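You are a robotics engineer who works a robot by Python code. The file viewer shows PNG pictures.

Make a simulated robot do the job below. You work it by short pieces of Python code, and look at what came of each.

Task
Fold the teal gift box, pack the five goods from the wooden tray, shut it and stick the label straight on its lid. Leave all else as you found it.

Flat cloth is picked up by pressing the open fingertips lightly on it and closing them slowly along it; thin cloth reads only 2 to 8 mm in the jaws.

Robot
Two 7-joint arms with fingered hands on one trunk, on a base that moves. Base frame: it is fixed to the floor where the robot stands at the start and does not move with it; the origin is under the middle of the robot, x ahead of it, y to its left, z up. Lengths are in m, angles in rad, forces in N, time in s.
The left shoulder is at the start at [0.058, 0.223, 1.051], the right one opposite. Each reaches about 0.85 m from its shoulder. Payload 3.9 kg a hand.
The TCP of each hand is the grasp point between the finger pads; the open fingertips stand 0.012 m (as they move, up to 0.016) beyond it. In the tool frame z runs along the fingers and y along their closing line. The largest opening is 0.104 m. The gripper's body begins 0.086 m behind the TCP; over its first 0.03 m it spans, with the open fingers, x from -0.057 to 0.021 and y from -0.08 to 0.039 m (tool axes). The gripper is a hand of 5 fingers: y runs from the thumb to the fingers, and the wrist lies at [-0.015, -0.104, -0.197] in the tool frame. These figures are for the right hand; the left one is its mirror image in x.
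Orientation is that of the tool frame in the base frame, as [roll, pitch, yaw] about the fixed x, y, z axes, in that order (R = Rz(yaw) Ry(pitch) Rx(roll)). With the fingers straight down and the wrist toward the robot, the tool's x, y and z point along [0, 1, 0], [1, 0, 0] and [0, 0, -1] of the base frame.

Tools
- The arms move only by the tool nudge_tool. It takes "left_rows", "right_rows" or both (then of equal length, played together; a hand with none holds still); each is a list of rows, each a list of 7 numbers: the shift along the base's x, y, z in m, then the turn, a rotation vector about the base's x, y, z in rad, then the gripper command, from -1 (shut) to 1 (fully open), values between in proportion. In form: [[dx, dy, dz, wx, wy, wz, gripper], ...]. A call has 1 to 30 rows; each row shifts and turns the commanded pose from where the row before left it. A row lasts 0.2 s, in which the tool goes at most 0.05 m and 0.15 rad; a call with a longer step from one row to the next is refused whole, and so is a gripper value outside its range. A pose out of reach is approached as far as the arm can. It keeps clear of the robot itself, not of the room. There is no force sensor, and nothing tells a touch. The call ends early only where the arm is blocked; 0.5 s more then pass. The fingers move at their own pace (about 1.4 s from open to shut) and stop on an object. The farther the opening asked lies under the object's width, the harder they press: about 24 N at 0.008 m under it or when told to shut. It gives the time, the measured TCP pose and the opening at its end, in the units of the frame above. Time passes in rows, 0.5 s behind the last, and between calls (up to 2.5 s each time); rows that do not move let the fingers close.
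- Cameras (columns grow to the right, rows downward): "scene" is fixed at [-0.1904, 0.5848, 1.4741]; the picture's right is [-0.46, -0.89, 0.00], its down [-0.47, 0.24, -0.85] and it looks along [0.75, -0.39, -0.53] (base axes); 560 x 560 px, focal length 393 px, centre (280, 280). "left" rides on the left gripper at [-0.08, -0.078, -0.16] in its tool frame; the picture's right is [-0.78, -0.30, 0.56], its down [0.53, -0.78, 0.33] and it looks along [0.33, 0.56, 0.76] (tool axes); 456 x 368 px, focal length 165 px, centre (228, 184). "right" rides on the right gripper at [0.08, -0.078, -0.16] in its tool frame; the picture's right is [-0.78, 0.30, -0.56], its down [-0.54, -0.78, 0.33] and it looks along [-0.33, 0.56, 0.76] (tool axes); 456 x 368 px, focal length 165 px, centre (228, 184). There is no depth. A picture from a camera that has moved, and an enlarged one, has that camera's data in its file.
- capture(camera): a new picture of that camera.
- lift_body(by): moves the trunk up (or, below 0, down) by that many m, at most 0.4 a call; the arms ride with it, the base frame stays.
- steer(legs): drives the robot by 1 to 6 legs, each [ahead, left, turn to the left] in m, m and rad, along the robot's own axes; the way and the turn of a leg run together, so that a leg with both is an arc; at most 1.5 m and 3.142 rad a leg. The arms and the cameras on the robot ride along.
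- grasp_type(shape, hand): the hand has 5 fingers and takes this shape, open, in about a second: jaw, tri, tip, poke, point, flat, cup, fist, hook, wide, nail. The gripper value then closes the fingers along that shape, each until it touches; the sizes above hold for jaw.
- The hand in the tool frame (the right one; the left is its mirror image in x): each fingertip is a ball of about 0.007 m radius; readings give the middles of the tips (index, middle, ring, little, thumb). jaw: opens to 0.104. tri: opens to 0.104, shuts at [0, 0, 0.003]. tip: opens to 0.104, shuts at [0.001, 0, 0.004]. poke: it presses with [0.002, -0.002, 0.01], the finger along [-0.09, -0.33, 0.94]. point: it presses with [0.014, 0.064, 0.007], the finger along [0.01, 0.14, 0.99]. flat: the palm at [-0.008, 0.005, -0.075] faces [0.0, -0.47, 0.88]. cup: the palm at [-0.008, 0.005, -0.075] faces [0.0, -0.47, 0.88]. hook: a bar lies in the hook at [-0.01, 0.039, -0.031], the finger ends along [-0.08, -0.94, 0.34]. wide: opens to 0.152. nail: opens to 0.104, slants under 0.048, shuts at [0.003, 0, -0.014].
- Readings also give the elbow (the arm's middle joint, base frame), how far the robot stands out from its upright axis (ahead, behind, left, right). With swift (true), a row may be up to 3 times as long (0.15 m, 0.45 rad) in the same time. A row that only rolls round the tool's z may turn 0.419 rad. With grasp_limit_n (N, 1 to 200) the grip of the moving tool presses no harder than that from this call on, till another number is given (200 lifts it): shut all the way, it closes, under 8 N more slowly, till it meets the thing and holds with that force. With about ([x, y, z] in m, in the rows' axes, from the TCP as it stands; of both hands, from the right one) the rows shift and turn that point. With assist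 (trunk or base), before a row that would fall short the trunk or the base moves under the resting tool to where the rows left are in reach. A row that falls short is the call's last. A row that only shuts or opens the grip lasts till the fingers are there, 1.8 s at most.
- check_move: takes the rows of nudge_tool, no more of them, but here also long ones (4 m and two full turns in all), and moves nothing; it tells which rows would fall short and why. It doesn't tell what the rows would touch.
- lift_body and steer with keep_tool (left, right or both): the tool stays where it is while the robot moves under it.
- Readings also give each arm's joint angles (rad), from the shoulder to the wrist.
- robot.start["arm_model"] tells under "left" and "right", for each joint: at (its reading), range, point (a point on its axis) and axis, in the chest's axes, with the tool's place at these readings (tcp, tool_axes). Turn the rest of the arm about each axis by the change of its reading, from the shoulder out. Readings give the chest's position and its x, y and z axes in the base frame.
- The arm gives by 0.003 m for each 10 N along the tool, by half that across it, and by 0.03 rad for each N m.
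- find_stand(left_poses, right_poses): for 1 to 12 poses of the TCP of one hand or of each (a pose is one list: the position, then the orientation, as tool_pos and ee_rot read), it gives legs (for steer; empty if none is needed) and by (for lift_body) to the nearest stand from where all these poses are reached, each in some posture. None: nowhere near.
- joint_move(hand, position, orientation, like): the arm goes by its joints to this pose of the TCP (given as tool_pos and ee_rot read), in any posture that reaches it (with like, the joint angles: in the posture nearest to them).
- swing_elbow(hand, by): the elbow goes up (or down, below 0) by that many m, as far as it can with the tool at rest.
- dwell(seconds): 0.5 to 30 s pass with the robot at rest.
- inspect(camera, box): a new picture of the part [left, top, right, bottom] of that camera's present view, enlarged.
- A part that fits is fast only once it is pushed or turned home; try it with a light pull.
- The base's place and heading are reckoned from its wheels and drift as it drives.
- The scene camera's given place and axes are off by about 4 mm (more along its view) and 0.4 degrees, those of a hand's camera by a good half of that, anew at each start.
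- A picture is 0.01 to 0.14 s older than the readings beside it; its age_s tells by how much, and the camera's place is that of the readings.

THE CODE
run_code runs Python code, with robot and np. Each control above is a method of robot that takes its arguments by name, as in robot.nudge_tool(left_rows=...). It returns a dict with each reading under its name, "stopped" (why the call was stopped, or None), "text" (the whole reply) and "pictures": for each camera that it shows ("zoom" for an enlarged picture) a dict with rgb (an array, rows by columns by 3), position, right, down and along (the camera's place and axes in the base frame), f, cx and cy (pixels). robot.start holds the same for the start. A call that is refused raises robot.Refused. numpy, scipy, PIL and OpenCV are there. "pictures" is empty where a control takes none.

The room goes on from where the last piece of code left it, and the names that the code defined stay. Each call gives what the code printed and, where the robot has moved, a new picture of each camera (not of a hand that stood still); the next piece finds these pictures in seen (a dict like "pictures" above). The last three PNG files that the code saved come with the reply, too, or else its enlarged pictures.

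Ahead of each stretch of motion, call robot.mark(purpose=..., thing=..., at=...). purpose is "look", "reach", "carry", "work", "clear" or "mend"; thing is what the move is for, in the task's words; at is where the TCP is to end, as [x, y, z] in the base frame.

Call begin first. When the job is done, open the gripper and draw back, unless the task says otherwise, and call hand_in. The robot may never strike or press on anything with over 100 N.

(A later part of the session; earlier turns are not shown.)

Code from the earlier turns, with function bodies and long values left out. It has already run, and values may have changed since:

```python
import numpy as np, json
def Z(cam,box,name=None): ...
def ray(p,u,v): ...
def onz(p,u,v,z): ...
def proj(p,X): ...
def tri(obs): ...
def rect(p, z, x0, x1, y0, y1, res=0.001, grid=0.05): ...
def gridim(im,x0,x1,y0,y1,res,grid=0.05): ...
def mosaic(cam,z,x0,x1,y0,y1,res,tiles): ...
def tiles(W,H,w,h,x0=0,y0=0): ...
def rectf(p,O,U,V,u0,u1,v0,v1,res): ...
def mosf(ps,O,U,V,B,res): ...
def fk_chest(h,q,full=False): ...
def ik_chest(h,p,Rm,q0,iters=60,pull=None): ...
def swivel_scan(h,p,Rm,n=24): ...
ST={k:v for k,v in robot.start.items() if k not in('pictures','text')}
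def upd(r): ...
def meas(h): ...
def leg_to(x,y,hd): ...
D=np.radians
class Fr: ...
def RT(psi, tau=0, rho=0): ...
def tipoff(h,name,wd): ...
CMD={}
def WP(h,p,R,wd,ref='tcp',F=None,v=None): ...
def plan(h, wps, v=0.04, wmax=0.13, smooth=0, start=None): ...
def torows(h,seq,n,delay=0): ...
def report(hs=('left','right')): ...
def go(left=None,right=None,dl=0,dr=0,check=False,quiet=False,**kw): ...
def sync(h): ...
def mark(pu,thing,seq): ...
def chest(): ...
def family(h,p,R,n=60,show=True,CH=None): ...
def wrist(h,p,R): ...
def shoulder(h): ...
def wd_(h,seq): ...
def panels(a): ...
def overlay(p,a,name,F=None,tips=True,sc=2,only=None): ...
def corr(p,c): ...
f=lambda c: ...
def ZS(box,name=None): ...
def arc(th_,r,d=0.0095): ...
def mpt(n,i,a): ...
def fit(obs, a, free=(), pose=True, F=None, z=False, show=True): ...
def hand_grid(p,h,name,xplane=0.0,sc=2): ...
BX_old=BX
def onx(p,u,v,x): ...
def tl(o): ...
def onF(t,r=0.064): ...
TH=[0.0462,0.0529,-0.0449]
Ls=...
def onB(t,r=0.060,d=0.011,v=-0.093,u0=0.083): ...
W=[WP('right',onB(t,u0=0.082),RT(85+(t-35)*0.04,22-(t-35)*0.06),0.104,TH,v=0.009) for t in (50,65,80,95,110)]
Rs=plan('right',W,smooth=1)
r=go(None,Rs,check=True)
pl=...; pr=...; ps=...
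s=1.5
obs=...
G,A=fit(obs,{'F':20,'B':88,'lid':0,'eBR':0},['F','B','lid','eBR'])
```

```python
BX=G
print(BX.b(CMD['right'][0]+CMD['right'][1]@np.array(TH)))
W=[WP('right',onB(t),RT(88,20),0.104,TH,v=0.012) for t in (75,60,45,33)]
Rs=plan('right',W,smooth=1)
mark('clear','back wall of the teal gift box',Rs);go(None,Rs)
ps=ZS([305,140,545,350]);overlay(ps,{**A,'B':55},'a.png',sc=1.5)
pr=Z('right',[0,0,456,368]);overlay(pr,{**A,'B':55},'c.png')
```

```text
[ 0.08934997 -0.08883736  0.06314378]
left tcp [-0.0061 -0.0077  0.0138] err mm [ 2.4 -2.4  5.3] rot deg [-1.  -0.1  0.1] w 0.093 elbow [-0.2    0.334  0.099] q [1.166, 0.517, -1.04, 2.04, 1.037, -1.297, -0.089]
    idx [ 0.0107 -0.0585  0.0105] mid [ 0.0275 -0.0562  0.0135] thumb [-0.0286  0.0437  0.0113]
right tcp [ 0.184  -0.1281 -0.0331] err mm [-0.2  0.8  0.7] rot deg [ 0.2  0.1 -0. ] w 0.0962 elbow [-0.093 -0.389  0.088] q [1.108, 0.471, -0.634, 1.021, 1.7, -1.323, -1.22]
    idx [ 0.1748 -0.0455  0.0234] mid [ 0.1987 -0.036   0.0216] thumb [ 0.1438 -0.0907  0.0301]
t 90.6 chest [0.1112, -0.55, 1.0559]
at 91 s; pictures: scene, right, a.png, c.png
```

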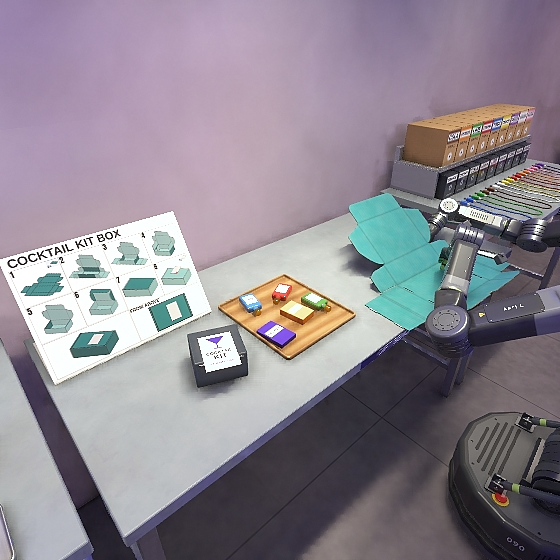

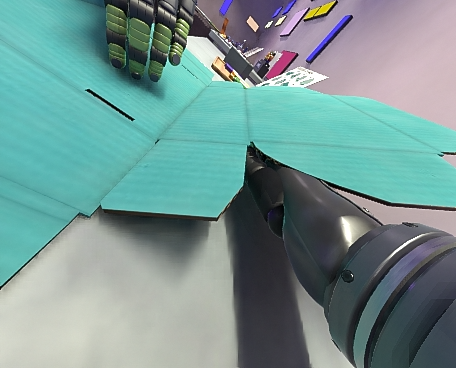

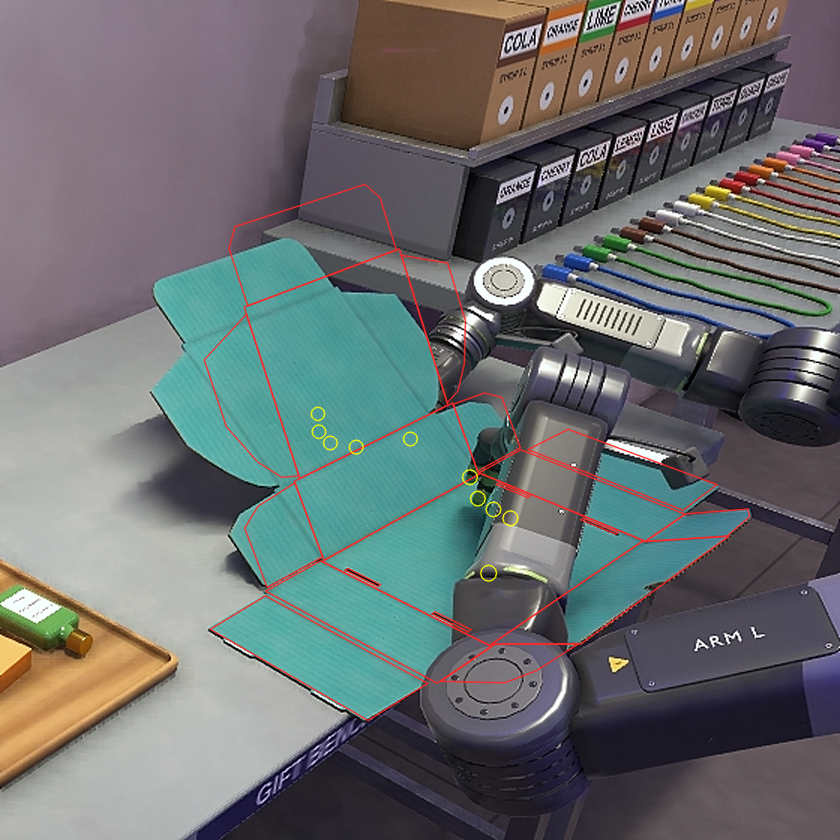

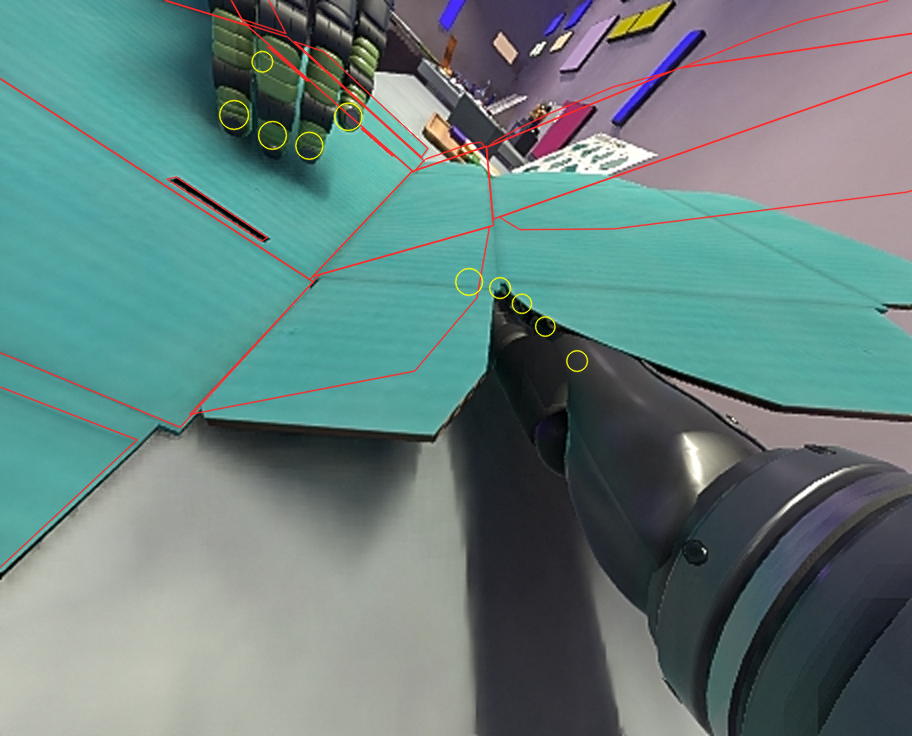

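```python
s=1.5
obs=[(pr,'eBR',2,433/2,436/2),(pr,'B',3,496/2,285/2),(ps,'eBL',2,229/s,539/s),(ps,'lid',2,181/s,343/s),(pr,'fR',3,781/2,402/2),(ps,'fL',4,150/s,394/s),(ps,'B',2,280/s,486/s)]
G,A2=fit(obs,{**A,'B':35,'lid':0,'fR':0},['B','lid','eBR','fR'],pose=False)
print(ST['right_fingertips'])
Z('right',[225,130,345,230],'a.png');Z('scene',[410,205,470,265],'b.png')
```

```text
shift [ 0. -0.  0.] turn 0.0 heading 11.42 {'B': np.float64(37.7), 'lid': np.float64(-2.3), 'eBR': np.float64(-1.1), 'fR': np.float64(2.0)} res mm [-0.3  0.   0.3 -0.6  1.8 -4.6  1.5  3.4 -1.4 -1.3  1.3 -1.5 -3.2  2.9]
[[0.0122, 0.0967, -0.0246], [-0.0113, 0.1058, -0.0194], [-0.0331, 0.0978, -0.0235], [-0.0555, 0.0754, -0.036], [0.0416, 0.0556, -0.0468]]
at 93 s; pictures: a.png, b.png
```

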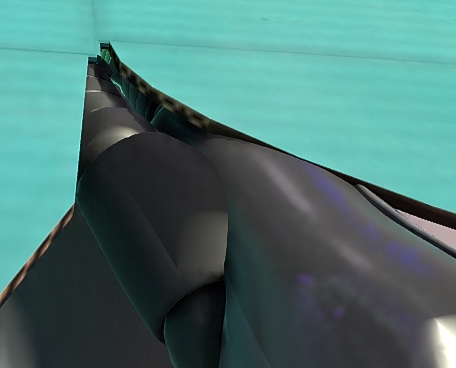

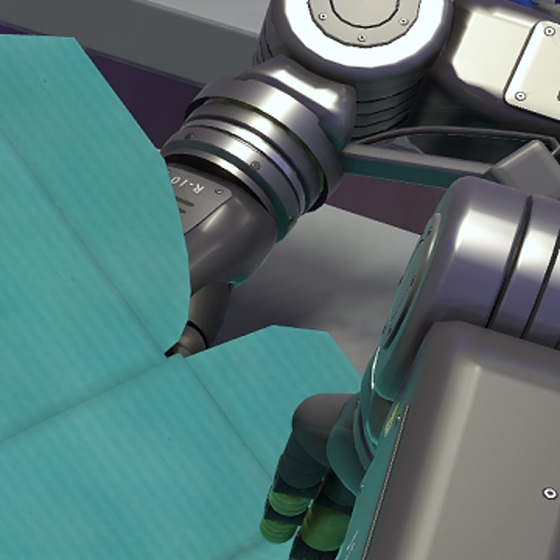

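```python
A=A2
BN=Fr(BX.w([0.05,0,0]),BX.th)
pL=BX.b(CMD['left'][0]);RL=BX.R.T@CMD['left'][1]
Ls=plan('left',[WP('left',pL+[0.004,0,0],RL,0.104,F=BN,v=0.011)])
Rs=plan('right',[WP('right',[0.143,-0.075,0.027],RT(76,20),0.104,TH,F=BN,v=0.011)])
Ls+=plan('left',[WP('left',pL+[0,0,0.022],RL,0.104,F=BN,v=0.012),WP('left',[-0.055,-0.03,0.03],RT(-88,0,22),0.104,F=BN,v=0.02)],start=Ls[-1])
wd_('left',Ls);wd_('right',Rs)
r=go(Ls,Rs,check=True)
if 'every row' in r['text']:
    mark('work','slide the teal gift box blank back onto the table',Ls);go(Ls,Rs)
    ps=ZS([305,140,545,350]);overlay(ps,A,'a.png',BN,sc=1.5)
    pl=Z('left',[0,0,456,368]);overlay(pl,A,'b.png',BN)
    pr=Z('right',[0,0,456,368]);overlay(pr,A,'c.png',BN)
```

```text
left wrist dist [0.376 0.386 0.397 0.407 0.418 0.415 0.41  0.396 0.382 0.37 ]
right wrist dist [0.573 0.575 0.577 0.579 0.581]
10 rows: every row is in reach
left fingertips at the last pose, as now bent (base frame): [[0.53, -0.473, 0.825], [0.546, -0.474, 0.831], [0.561, -0.473, 0.84], [0.567, -0.468, 0.864], [0.509, -0.363, 0.829]]
right fingertips at the last pose, as now bent (base frame): [[0.761, -0.38, 0.823], [0.784, -0.369, 0.821], [0.806, -0.38, 0.823], [0.827, -0.406, 0.826], [0.731, -0.423, 0.831]]
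left tcp [-0.0053 -0.0289  0.0326] err mm [-0.3  1.1  2.6] rot deg [ 0.   0.2 -0.1] w 0.0983 elbow [-0.192  0.332  0.117] q [1.223, 0.496, -1.07, 2.028, 1.155, -1.232, -0.466]
    idx [-0.0072 -0.084   0.0263] mid [ 0.0089 -0.0862  0.0335] thumb [-0.0062  0.0309  0.0314]
right tcp [ 0.231  -0.1211 -0.0326] err mm [ 1.5 -1.6  0.7] rot deg [-0.1  0.   0. ] w 0.0962 elbow [-0.085 -0.372  0.094] q [1.147, 0.422, -0.634, 0.937, 1.604, -1.168, -1.112]
    idx [ 0.2391 -0.038   0.0234] mid [ 0.2644 -0.0336  0.0216] thumb [ 0.2011 -0.0744  0.0309]
t 96.1 chest [0.1117, -0.5498, 1.0573]
at 96 s; pictures: scene, right, left, a.png, b.png, c.png
```

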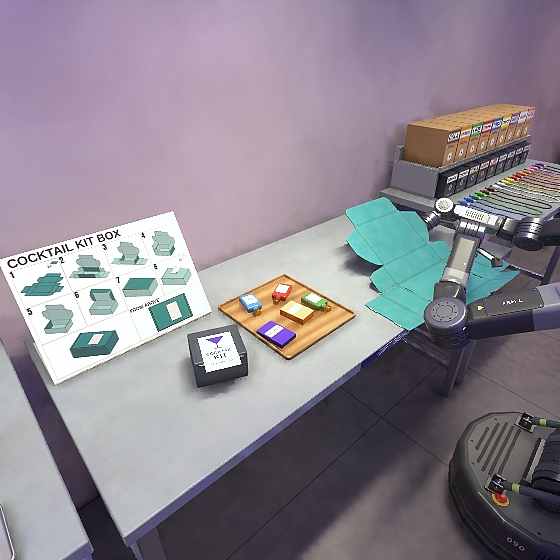

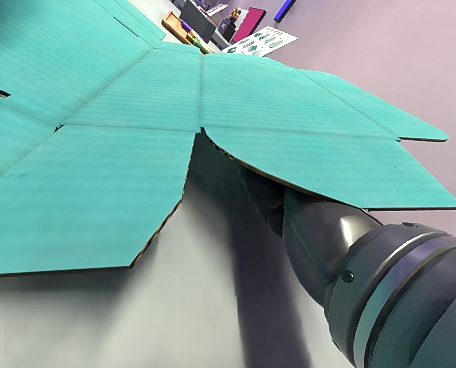

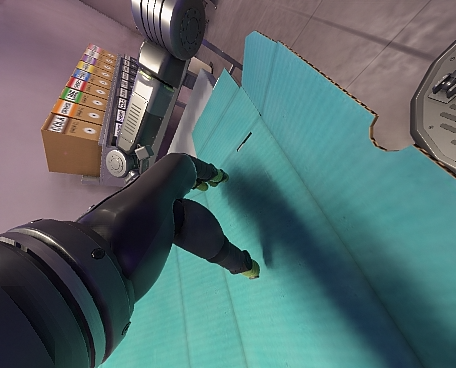

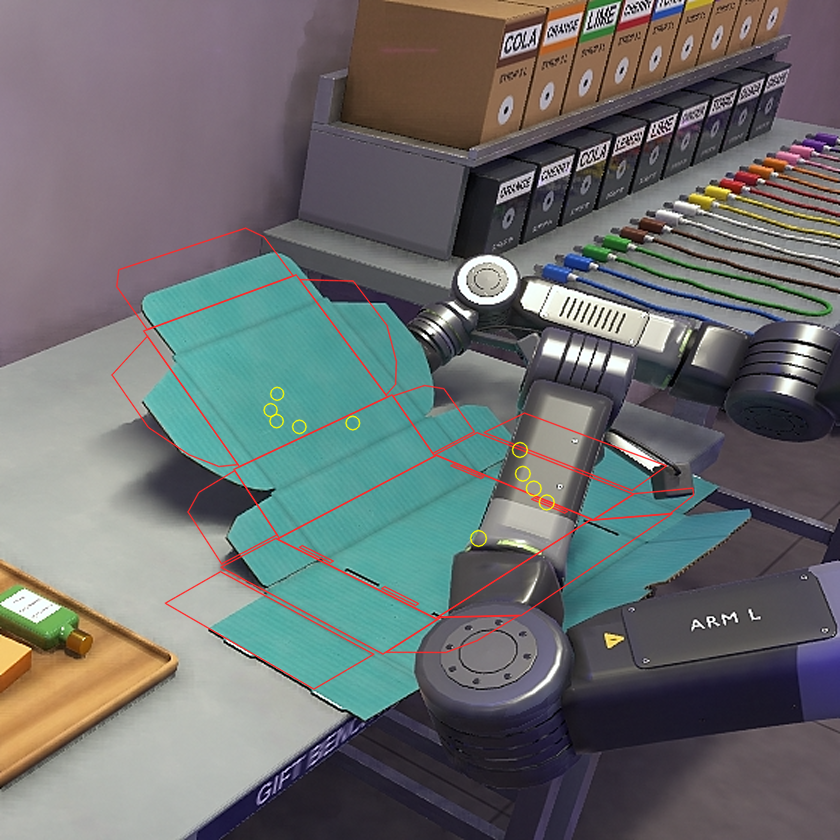

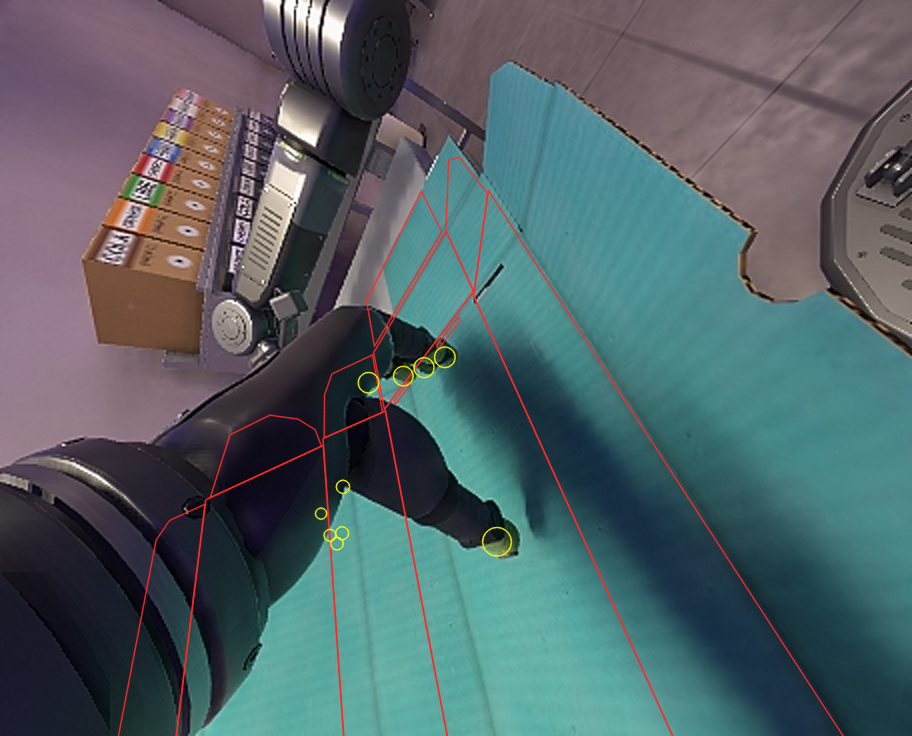

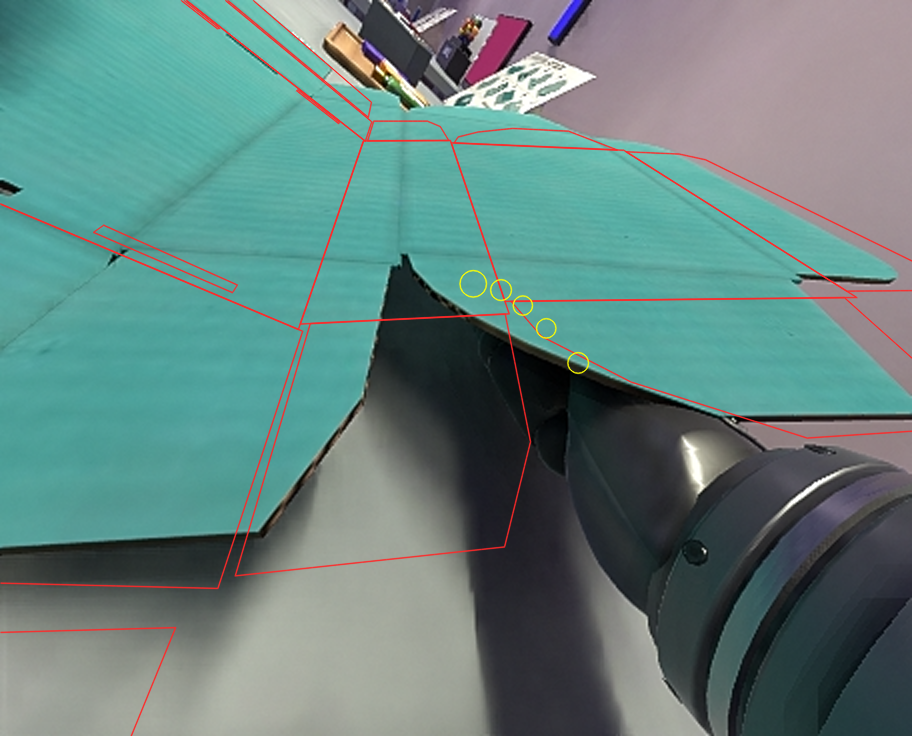

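```python
Ls=plan('left',[WP('left',[0.065,0.025,0.020],RT(-88,0,22),0.104,v=0.03),WP('left',[0.138,0.025,0.019],RT(-88,0,22),0.104,v=0.012)])
Ls+=[Ls[-1]]+plan('left',[WP('left',[-0.055,-0.03,0.03],RT(-88,0,22),0.104,F=BN,v=0.035)],start=Ls[-1])
r=go(Ls,check=True)
if 'every row' in r['text']:
    mark('work','push the teal gift box blank back onto the table',Ls);go(Ls)
    ps=ZS([305,140,545,350]);overlay(ps,A,'a.png',BN,sc=1.5)
    pl=Z('left',[0,0,456,368]);overlay(pl,A,'b.png',BN)
    pr=Z('right',[0,0,456,368]);overlay(pr,A,'c.png',BN)
```

```text
16 rows: every row is in reach
left fingertips at the last pose, as now bent (base frame): [[0.53, -0.474, 0.825], [0.546, -0.474, 0.831], [0.561, -0.472, 0.841], [0.567, -0.468, 0.865], [0.508, -0.362, 0.83]]
left tcp [-0.0016 -0.028   0.0292] err mm [ 3.4  2.  -0.8] rot deg [ 0.   0.3 -0.1] w 0.103 elbow [-0.189  0.329  0.113] q [1.22, 0.499, -1.07, 2.012, 1.162, -1.223, -0.483]
    idx [-0.0038 -0.0818  0.0231] mid [ 0.0118 -0.0865  0.0299] thumb [-0.0026  0.0318  0.028 ]
right tcp [ 0.2308 -0.1207 -0.0324] err mm [ 1.3 -1.2  0.9] rot deg [-0.   0.1  0.1] w 0.0962 elbow [-0.085 -0.372  0.094] q [1.147, 0.421, -0.632, 0.935, 1.607, -1.169, -1.112]
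    idx [ 0.2389 -0.0378  0.0238] mid [ 0.2642 -0.0334  0.022 ] thumb [ 0.2009 -0.0742  0.0312]
t 100.4 chest [0.1118, -0.5498, 1.0573]
at 100 s; pictures: scene, left, a.png, b.png, c.png
```

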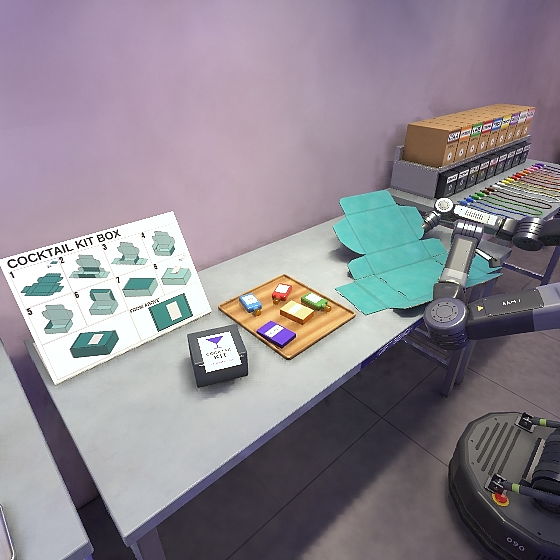

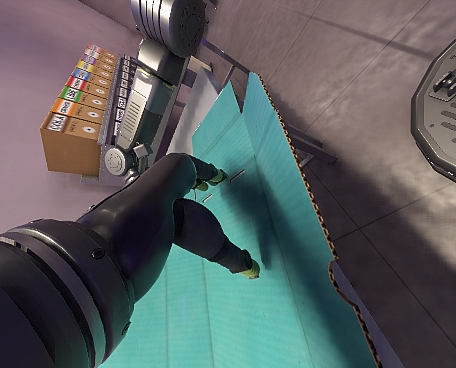

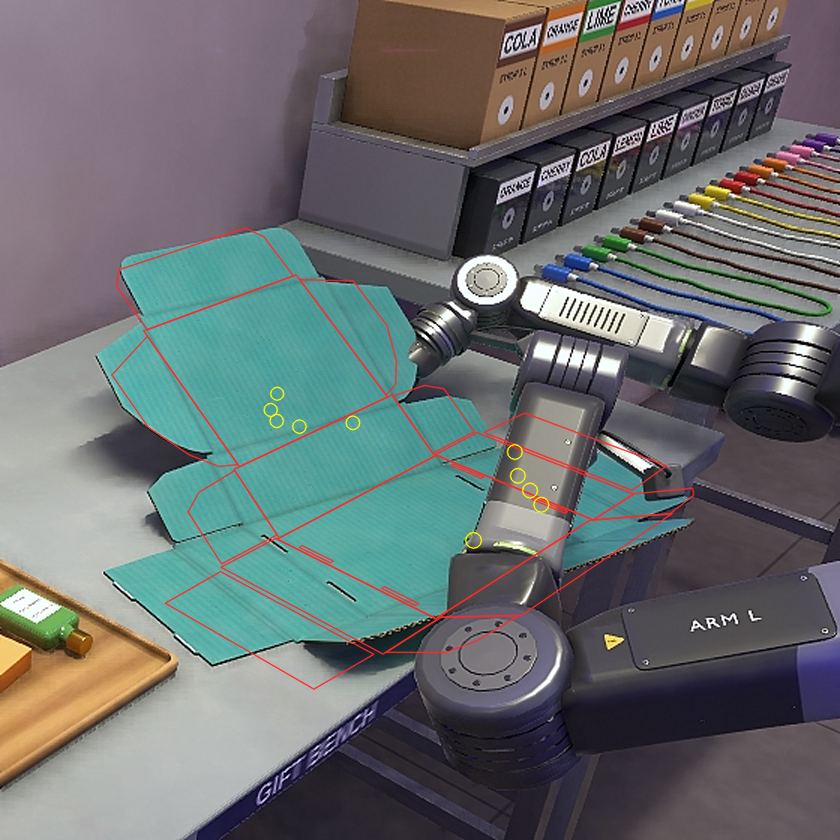

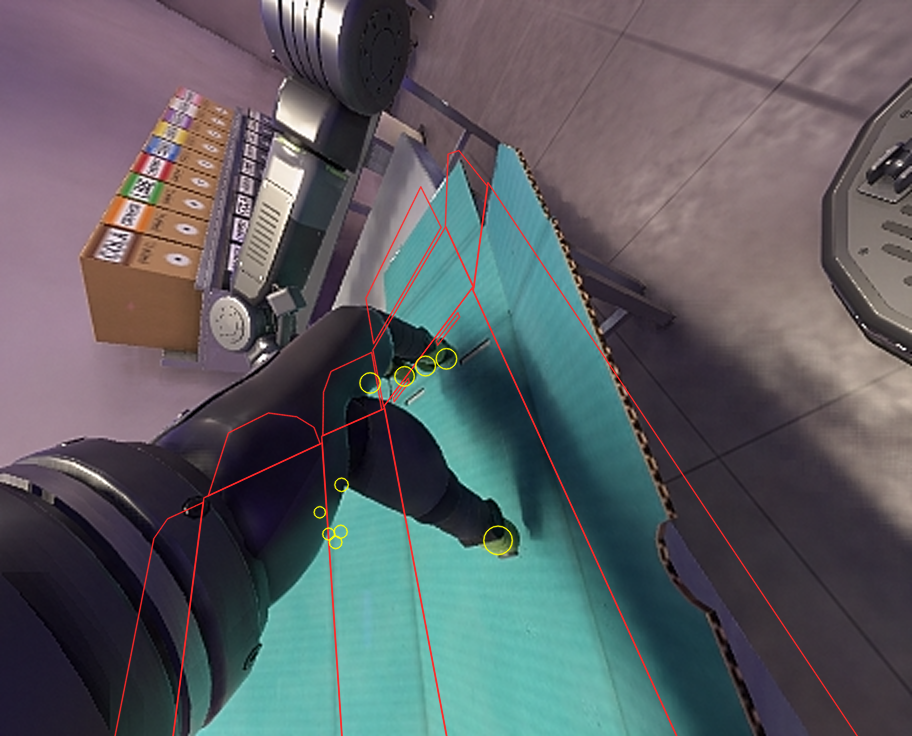

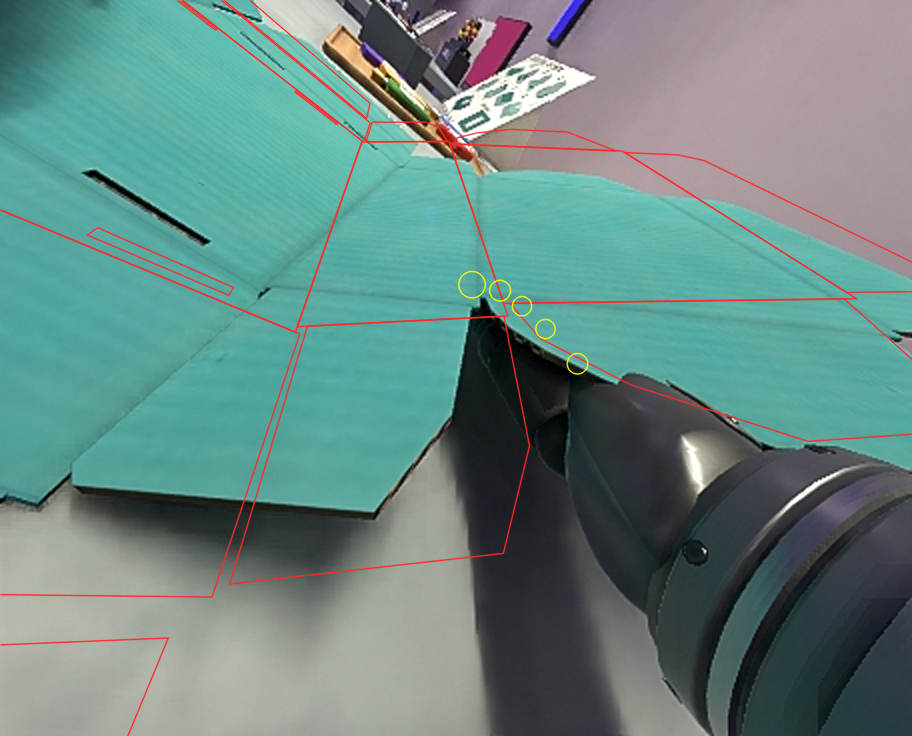

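```python
s=1.5
obs=[(ps,'slotL1','c',274/s,544/s),(ps,'slotL0','c',341/s,592/s),(ps,'IL',1,215/s,664/s),(ps,'IL',2,105/s,573/s),(ps,'slotR1','c',470/s,483/s),
 (pr,'slotR1','c',147/2,207/2),(pr,'SR',2,37/2,502/2),(pl,'slotR0','c',477/2,352/2),(pl,'slotR1','c',415/2,396/2),(pl,'F',(2,3,0.5),690/2,558/2),
 (pr,'eBR',2,376/2,513/2),(pr,'B',3,477/2,306/2),(ps,'eBL',2,148/s,495/s),(ps,'fL',4,97/s,356/s),(ps,'B',2,208/s,454/s)]
G,A=fit(obs,{'F':29,'B':30,'lid':0},['F','B','lid'],F=BN)
Tedge=[BX_old.w([-0.105,0.2,0]),BX_old.w([-0.148,-0.2,0])]
def edge(F):
    a,b=F.b(Tedge[0]),F.b(Tedge[1]);k=(a[0]-b[0])/(a[1]-b[1]);return a[0]-k*a[1],k
print('edge u0,slope',edge(G),'shoulders',G.b(shoulder('left')),G.b(shoulder('right')))
BX=G;report()
overlay(ps,A,'a.png',G,sc=1.5)
```

```text
shift [ 0.0105  0.0263 -0.    ] turn -11.4 heading 0.02 {'F': np.float64(27.0), 'B': np.float64(34.3), 'lid': np.float64(0.7)} res mm [ 0.9  0.1  1.1 -0.7  0.1  1.1  0.  -0.3 -1.3 -0.5 -1.5  0.1 -1.5 -0.6
 -5.1  2.5 -3.1  3.1 -0.1 -0.3 -1.7  0.2 -1.8 -0.6  0.6 -3.1 -0.2 -0.1
 -0.5  2.9]
edge u0,slope (np.float64(-0.11473399010720833), np.float64(-0.2501074647201219)) shoulders [-0.50313192  0.0274314   0.25092406] [-0.35069723 -0.39180497  0.25152327]
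left tcp [-0.0501 -0.0655  0.0292] err mm [ 2.9  2.6 -0.8] rot deg [-0.   0.3 -0.1] w 0.103 elbow [-0.305  0.247  0.113] q [1.22, 0.499, -1.07, 2.012, 1.162, -1.223, -0.483]
    idx [-0.0417 -0.1187  0.0231] mid [-0.0254 -0.1202  0.0299] thumb [-0.0629 -0.0071  0.028 ]
right tcp [ 0.196  -0.1105 -0.0324] err mm [ 1.5 -1.   0.9] rot deg [-0.   0.1  0.1] w 0.0962 elbow [-0.064 -0.419  0.094] q [1.147, 0.421, -0.632, 0.935, 1.607, -1.169, -1.112]
    idx [ 0.1875 -0.0276  0.0238] mid [ 0.2115 -0.0183  0.022 ] thumb [ 0.1575 -0.0708  0.0312]
t 100.4 chest [0.1118, -0.5498, 1.0573]
at 100 s; pictures: a.png
```

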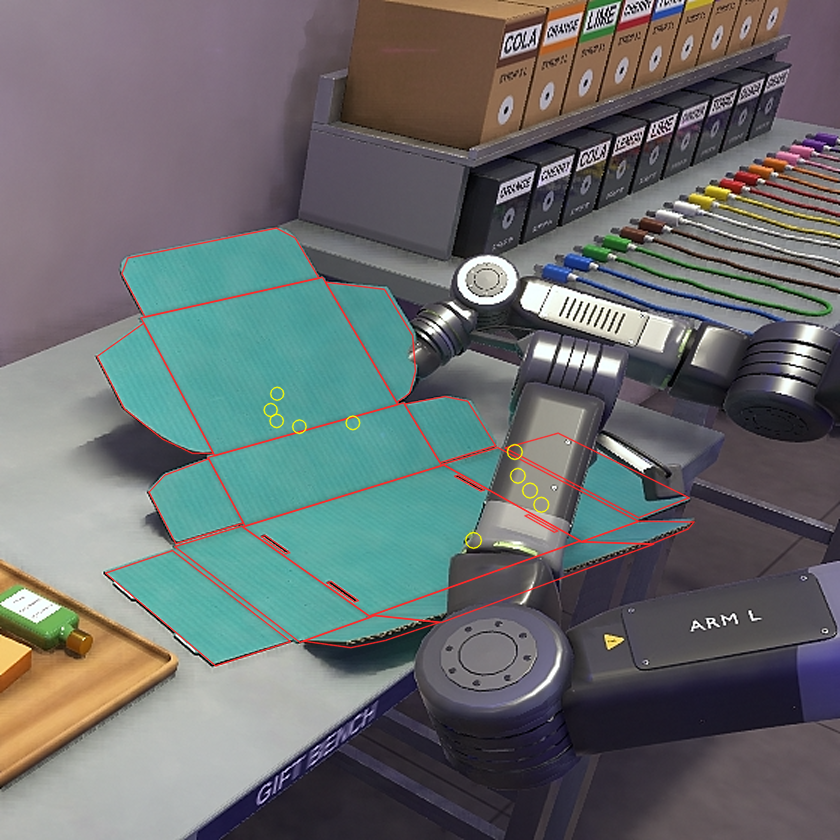

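```python
RH=RT(-77,2.5,22)
Ls=plan('left',[WP('left',[-0.054,-0.028,0.022],RH,0.104,v=0.02),WP('left',[-0.054,-0.028,0.004],RH,0.104,v=0.006)])
W=[WP('right',onB(t,r=0.062,v=-0.07),RT(89,20-max(0,t-60)*0.06,-max(0,t-80)*0.2),0.104,TH,v=0.009) for t in (38,50,65,80,95,110,122)]
Rs=plan('right',W,smooth=1);wd_('right',Rs)
r=go(Ls,Rs,dr=len(Ls)-1,check=True)
if 'every row' in r['text']:
    mark('work','fold the back wall of the teal gift box',Rs);go(Ls,Rs,dr=len(Ls)-1);print(ST['right_fingertips'],ST['left_fingertips'])
    a={**A,'B':112}
    ps=ZS([305,140,545,350]);overlay(ps,a,'a.png',sc=1.5)
    pl=Z('left',[0,0,456,368]);overlay(pl,a,'b.png')
    pr=Z('right',[0,0,456,368]);overlay(pr,a,'c.png')
```

```text
right wrist dist [0.577 0.571 0.565 0.557 0.549 0.541 0.531 0.518 0.504 0.491 0.477]
16 rows: every row is in reach
left fingertips at the last pose, as now bent (base frame): [[0.528, -0.434, 0.801], [0.544, -0.435, 0.808], [0.559, -0.433, 0.817], [0.564, -0.428, 0.841], [0.508, -0.321, 0.802]]
right fingertips at the last pose, as now bent (base frame): [[0.67, -0.376, 0.86], [0.693, -0.365, 0.86], [0.714, -0.374, 0.866], [0.735, -0.4, 0.874], [0.64, -0.419, 0.866]]
left tcp [-0.0533 -0.028   0.0103] err mm [ 0.7 -0.   6.3] rot deg [ 0.7 -0.1 -0.3] w 0.0977 elbow [-0.342  0.267  0.104] q [1.152, 0.614, -1.031, 2.002, 1.246, -1.141, -0.649]
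    idx [-0.0469 -0.0858  0.0065] mid [-0.0302 -0.0833  0.0128] thumb [-0.0657  0.0319  0.0076]
right tcp [ 0.1133 -0.1083  0.0121] err mm [0.4 0.9 1.3] rot deg [-0.   0.2 -0.4] w 0.0962 elbow [-0.085 -0.486  0.083] q [1.035, 0.614, -0.705, 1.557, 1.429, -1.084, -0.723]
    idx [ 0.0961 -0.0219  0.0605] mid [ 0.12   -0.0123  0.0614] thumb [ 0.065  -0.0669  0.0663]
t 104.1 chest [0.1093, -0.5502, 1.0556]
[[0.0122, 0.0967, -0.0246], [-0.0113, 0.1058, -0.0194], [-0.0331, 0.0978, -0.0235], [-0.0555, 0.0754, -0.036], [0.0411, 0.0556, -0.047]] [[-0.0071, 0.0578, 0.003], [0.0109, 0.0589, 0.0036], [0.0283, 0.0601, 0.0007], [0.0436, 0.0569, -0.0187], [-0.0003, -0.0612, 0.0009]]
at 105 s; pictures: scene, right, left, a.png, b.png, c.png
```

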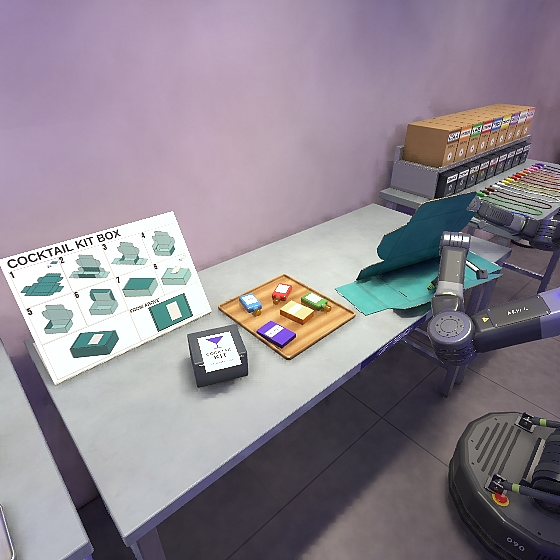

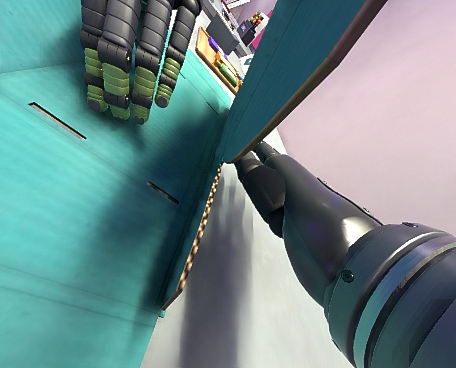

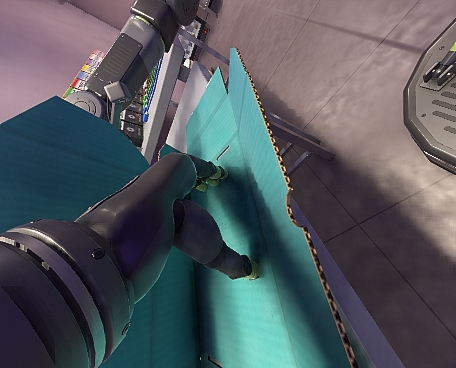

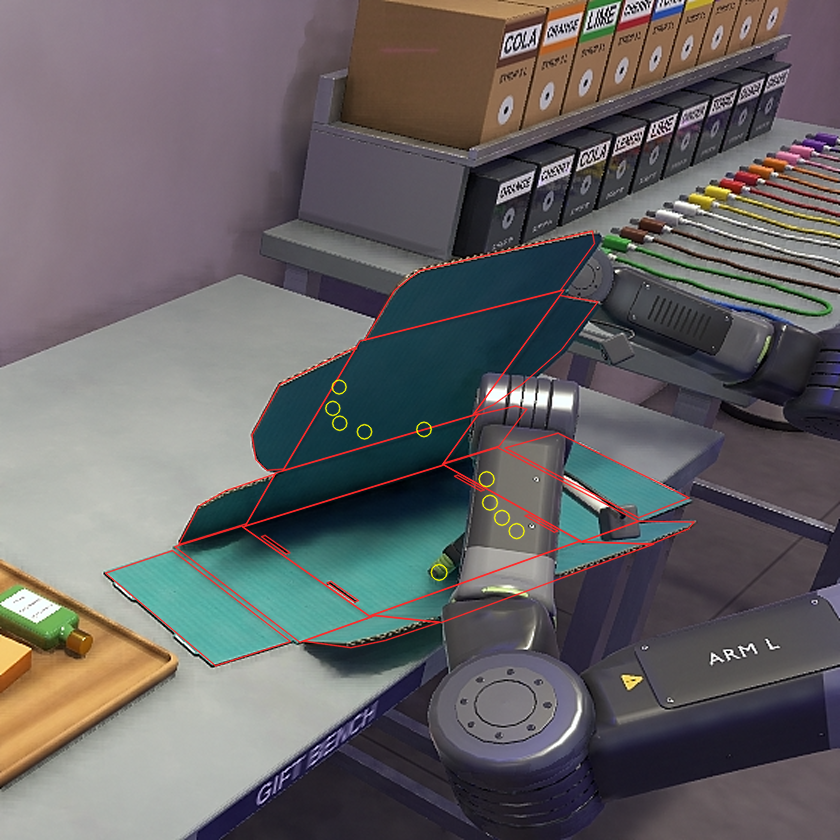

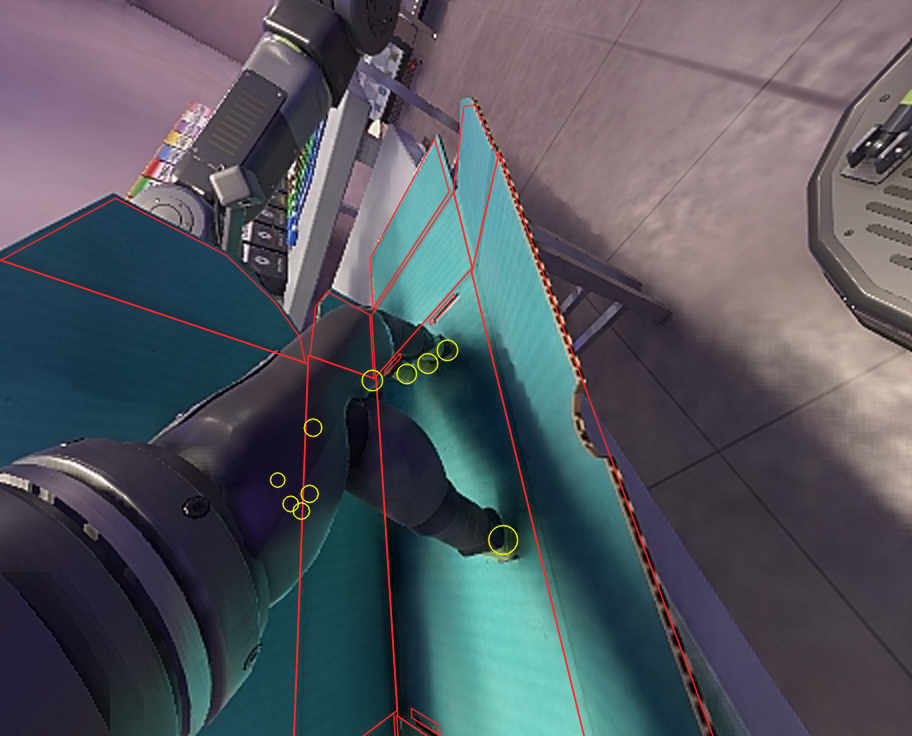

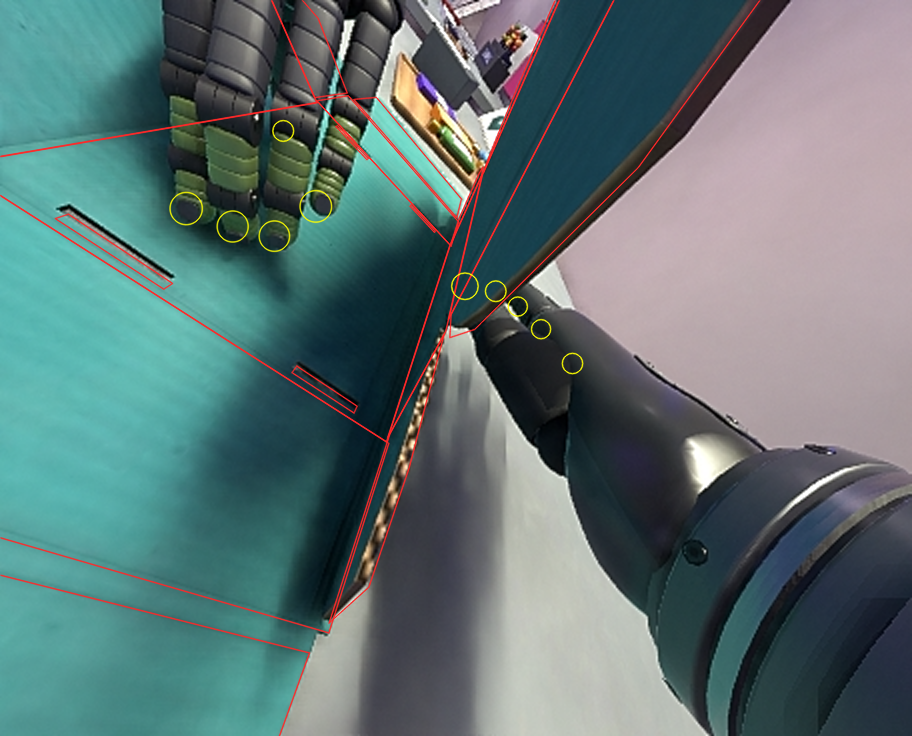

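```python
TH=[0.0412,0.0556,-0.047]
W=[WP('right',onB(t,r=0.064,v=-0.066),RT(89,16-(t-120)*0.05,-9-(t-120)*0.25),0.104,TH,v=0.008) for t in (128,142)]
Rs=plan('right',W,smooth=1)
mark('work','overbend the back wall of the teal gift box',Rs);go(None,Rs);print(ST['right_fingertips'])
a={**A,'B':137}
ps=ZS([305,140,545,350]);overlay(ps,a,'a.png',sc=1.5)
pr=Z('right',[0,0,456,368]);overlay(pr,a,'c.png')
```

```text
left tcp [-0.0531 -0.0276  0.0102] err mm [0.9 0.4 6.2] rot deg [ 0.9 -0.2 -0.3] w 0.0967 elbow [-0.342  0.273  0.107] q [1.154, 0.613, -1.033, 2.0, 1.244, -1.145, -0.649]
    idx [-0.046  -0.0868  0.0078] mid [-0.0299 -0.0829  0.0125] thumb [-0.065   0.0318  0.0096]
right tcp [ 0.093  -0.1092  0.0037] err mm [-0.4 -0.6  0.1] rot deg [ 0.2  0.6 -0.3] w 0.0962 elbow [-0.097 -0.499  0.077] q [0.977, 0.656, -0.728, 1.707, 1.3, -1.021, -0.654]
    idx [ 0.0716 -0.0217  0.0483] mid [ 0.0952 -0.0121  0.0514] thumb [ 0.0479 -0.0635  0.0556]
t 106.3 chest [0.1098, -0.5499, 1.0559]
[[0.0122, 0.0967, -0.0246], [-0.0113, 0.1058, -0.0194], [-0.0331, 0.0978, -0.0235], [-0.0555, 0.0754, -0.036], [0.0324, 0.059, -0.0477]]
at 107 s; pictures: scene, right, a.png, c.png
```

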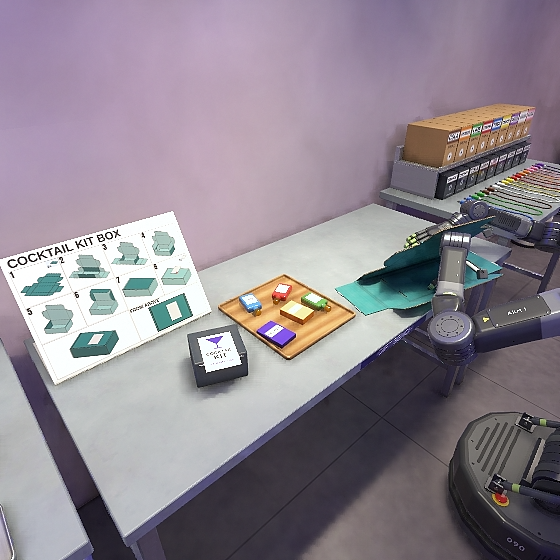

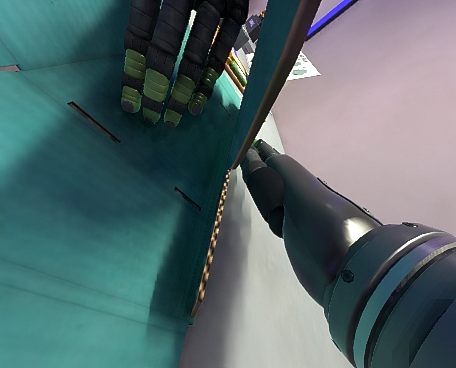

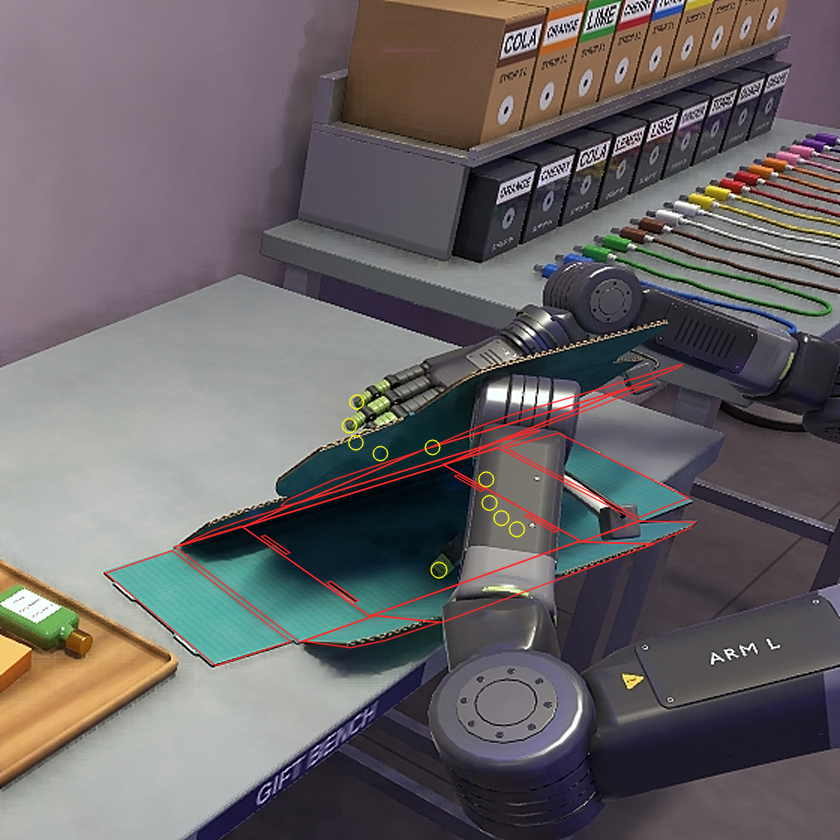

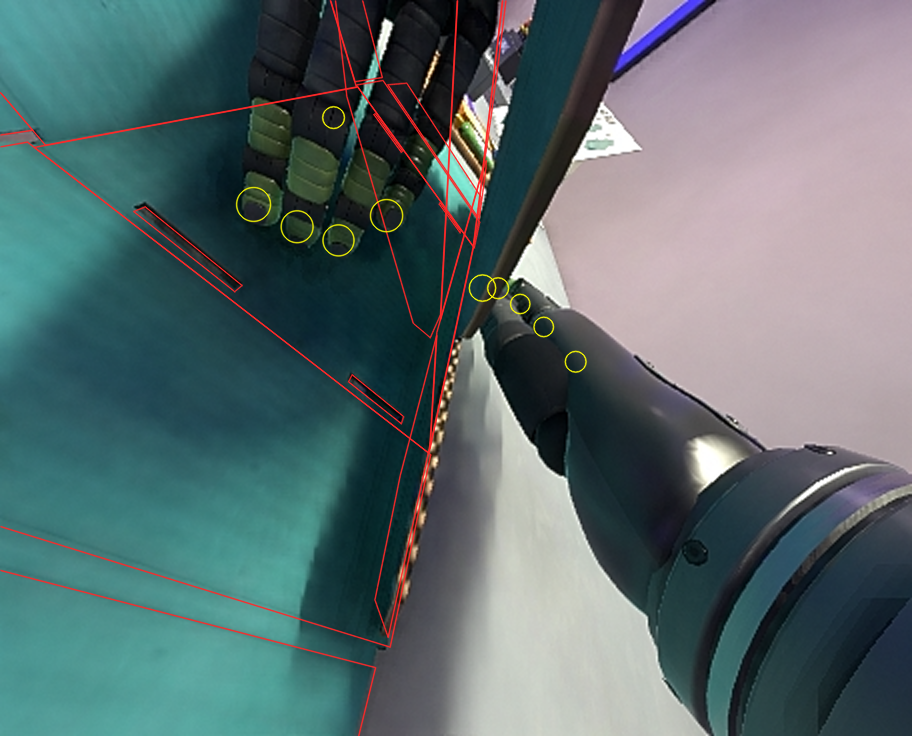

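```python
W=[WP('left',[-0.058,-0.02,0.026],RH,0.104,v=0.012),WP('left',[-0.058,0.16,0.03],RH,0.104,v=0.035),WP('left',[-0.04,0.245,0.04],RT(-52,1,12),0.104,v=0.035),
   WP('left',[0.003,0.252,0.026],RT(-18,0,0),0.104,v=0.025),WP('left',[0.003,0.252,0.007],RT(-18,0,0),0.104,v=0.007)]
Ls=plan('left',W,smooth=0);wd_('left',Ls)
r=go(Ls,check=True)
if 'every row' in r['text']:
    mark('reach','left side panel of the teal gift box, to hold the blank',Ls);go(Ls);print(ST['right_fingertips'])
    a={**A,'B':140}
    ps=ZS([305,140,545,350]);overlay(ps,a,'a.png',sc=1.5)
    pr=Z('right',[0,0,456,368]);overlay(pr,a,'c.png')
```

```text
left wrist dist [0.373 0.371 0.376 0.385 0.396 0.41  0.426 0.439 0.449 0.46  0.473 0.478
 0.481 0.485 0.489 0.494 0.496 0.496 0.497]
19 rows: every row is in reach
left fingertips at the last pose, as now bent (base frame): [[0.633, -0.124, 0.806], [0.637, -0.108, 0.804], [0.643, -0.092, 0.807], [0.645, -0.077, 0.827], [0.52, -0.08, 0.808]]
left tcp [0.0024 0.2526 0.0123] err mm [-0.6  0.6  5.3] rot deg [-0.  -0.6 -0. ] w 0.0981 elbow [-0.391  0.315  0.15 ] q [1.237, 0.846, -0.92, 1.468, 1.34, -1.138, -0.204]
    idx [0.0561 0.2286 0.0107] mid [0.0618 0.2447 0.0094] thumb [-0.0552  0.2717  0.0105]
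right tcp [ 0.0927 -0.108   0.0034] err mm [-0.7  0.6 -0.2] rot deg [-0.1  0.1  0. ] w 0.0962 elbow [-0.097 -0.499  0.077] q [0.977, 0.656, -0.73, 1.709, 1.297, -1.023, -0.66]
    idx [ 0.0704 -0.0204  0.0474] mid [ 0.094  -0.0106  0.0506] thumb [ 0.0392 -0.0635  0.0515]
t 113.4 chest [0.1095, -0.5487, 1.0567]
[[0.0122, 0.0967, -0.0246], [-0.0113, 0.1058, -0.0194], [-0.0331, 0.0978, -0.0235], [-0.0555, 0.0754, -0.036], [0.0407, 0.0575, -0.0469]]
at 113 s; pictures: scene, left, a.png, c.png
```

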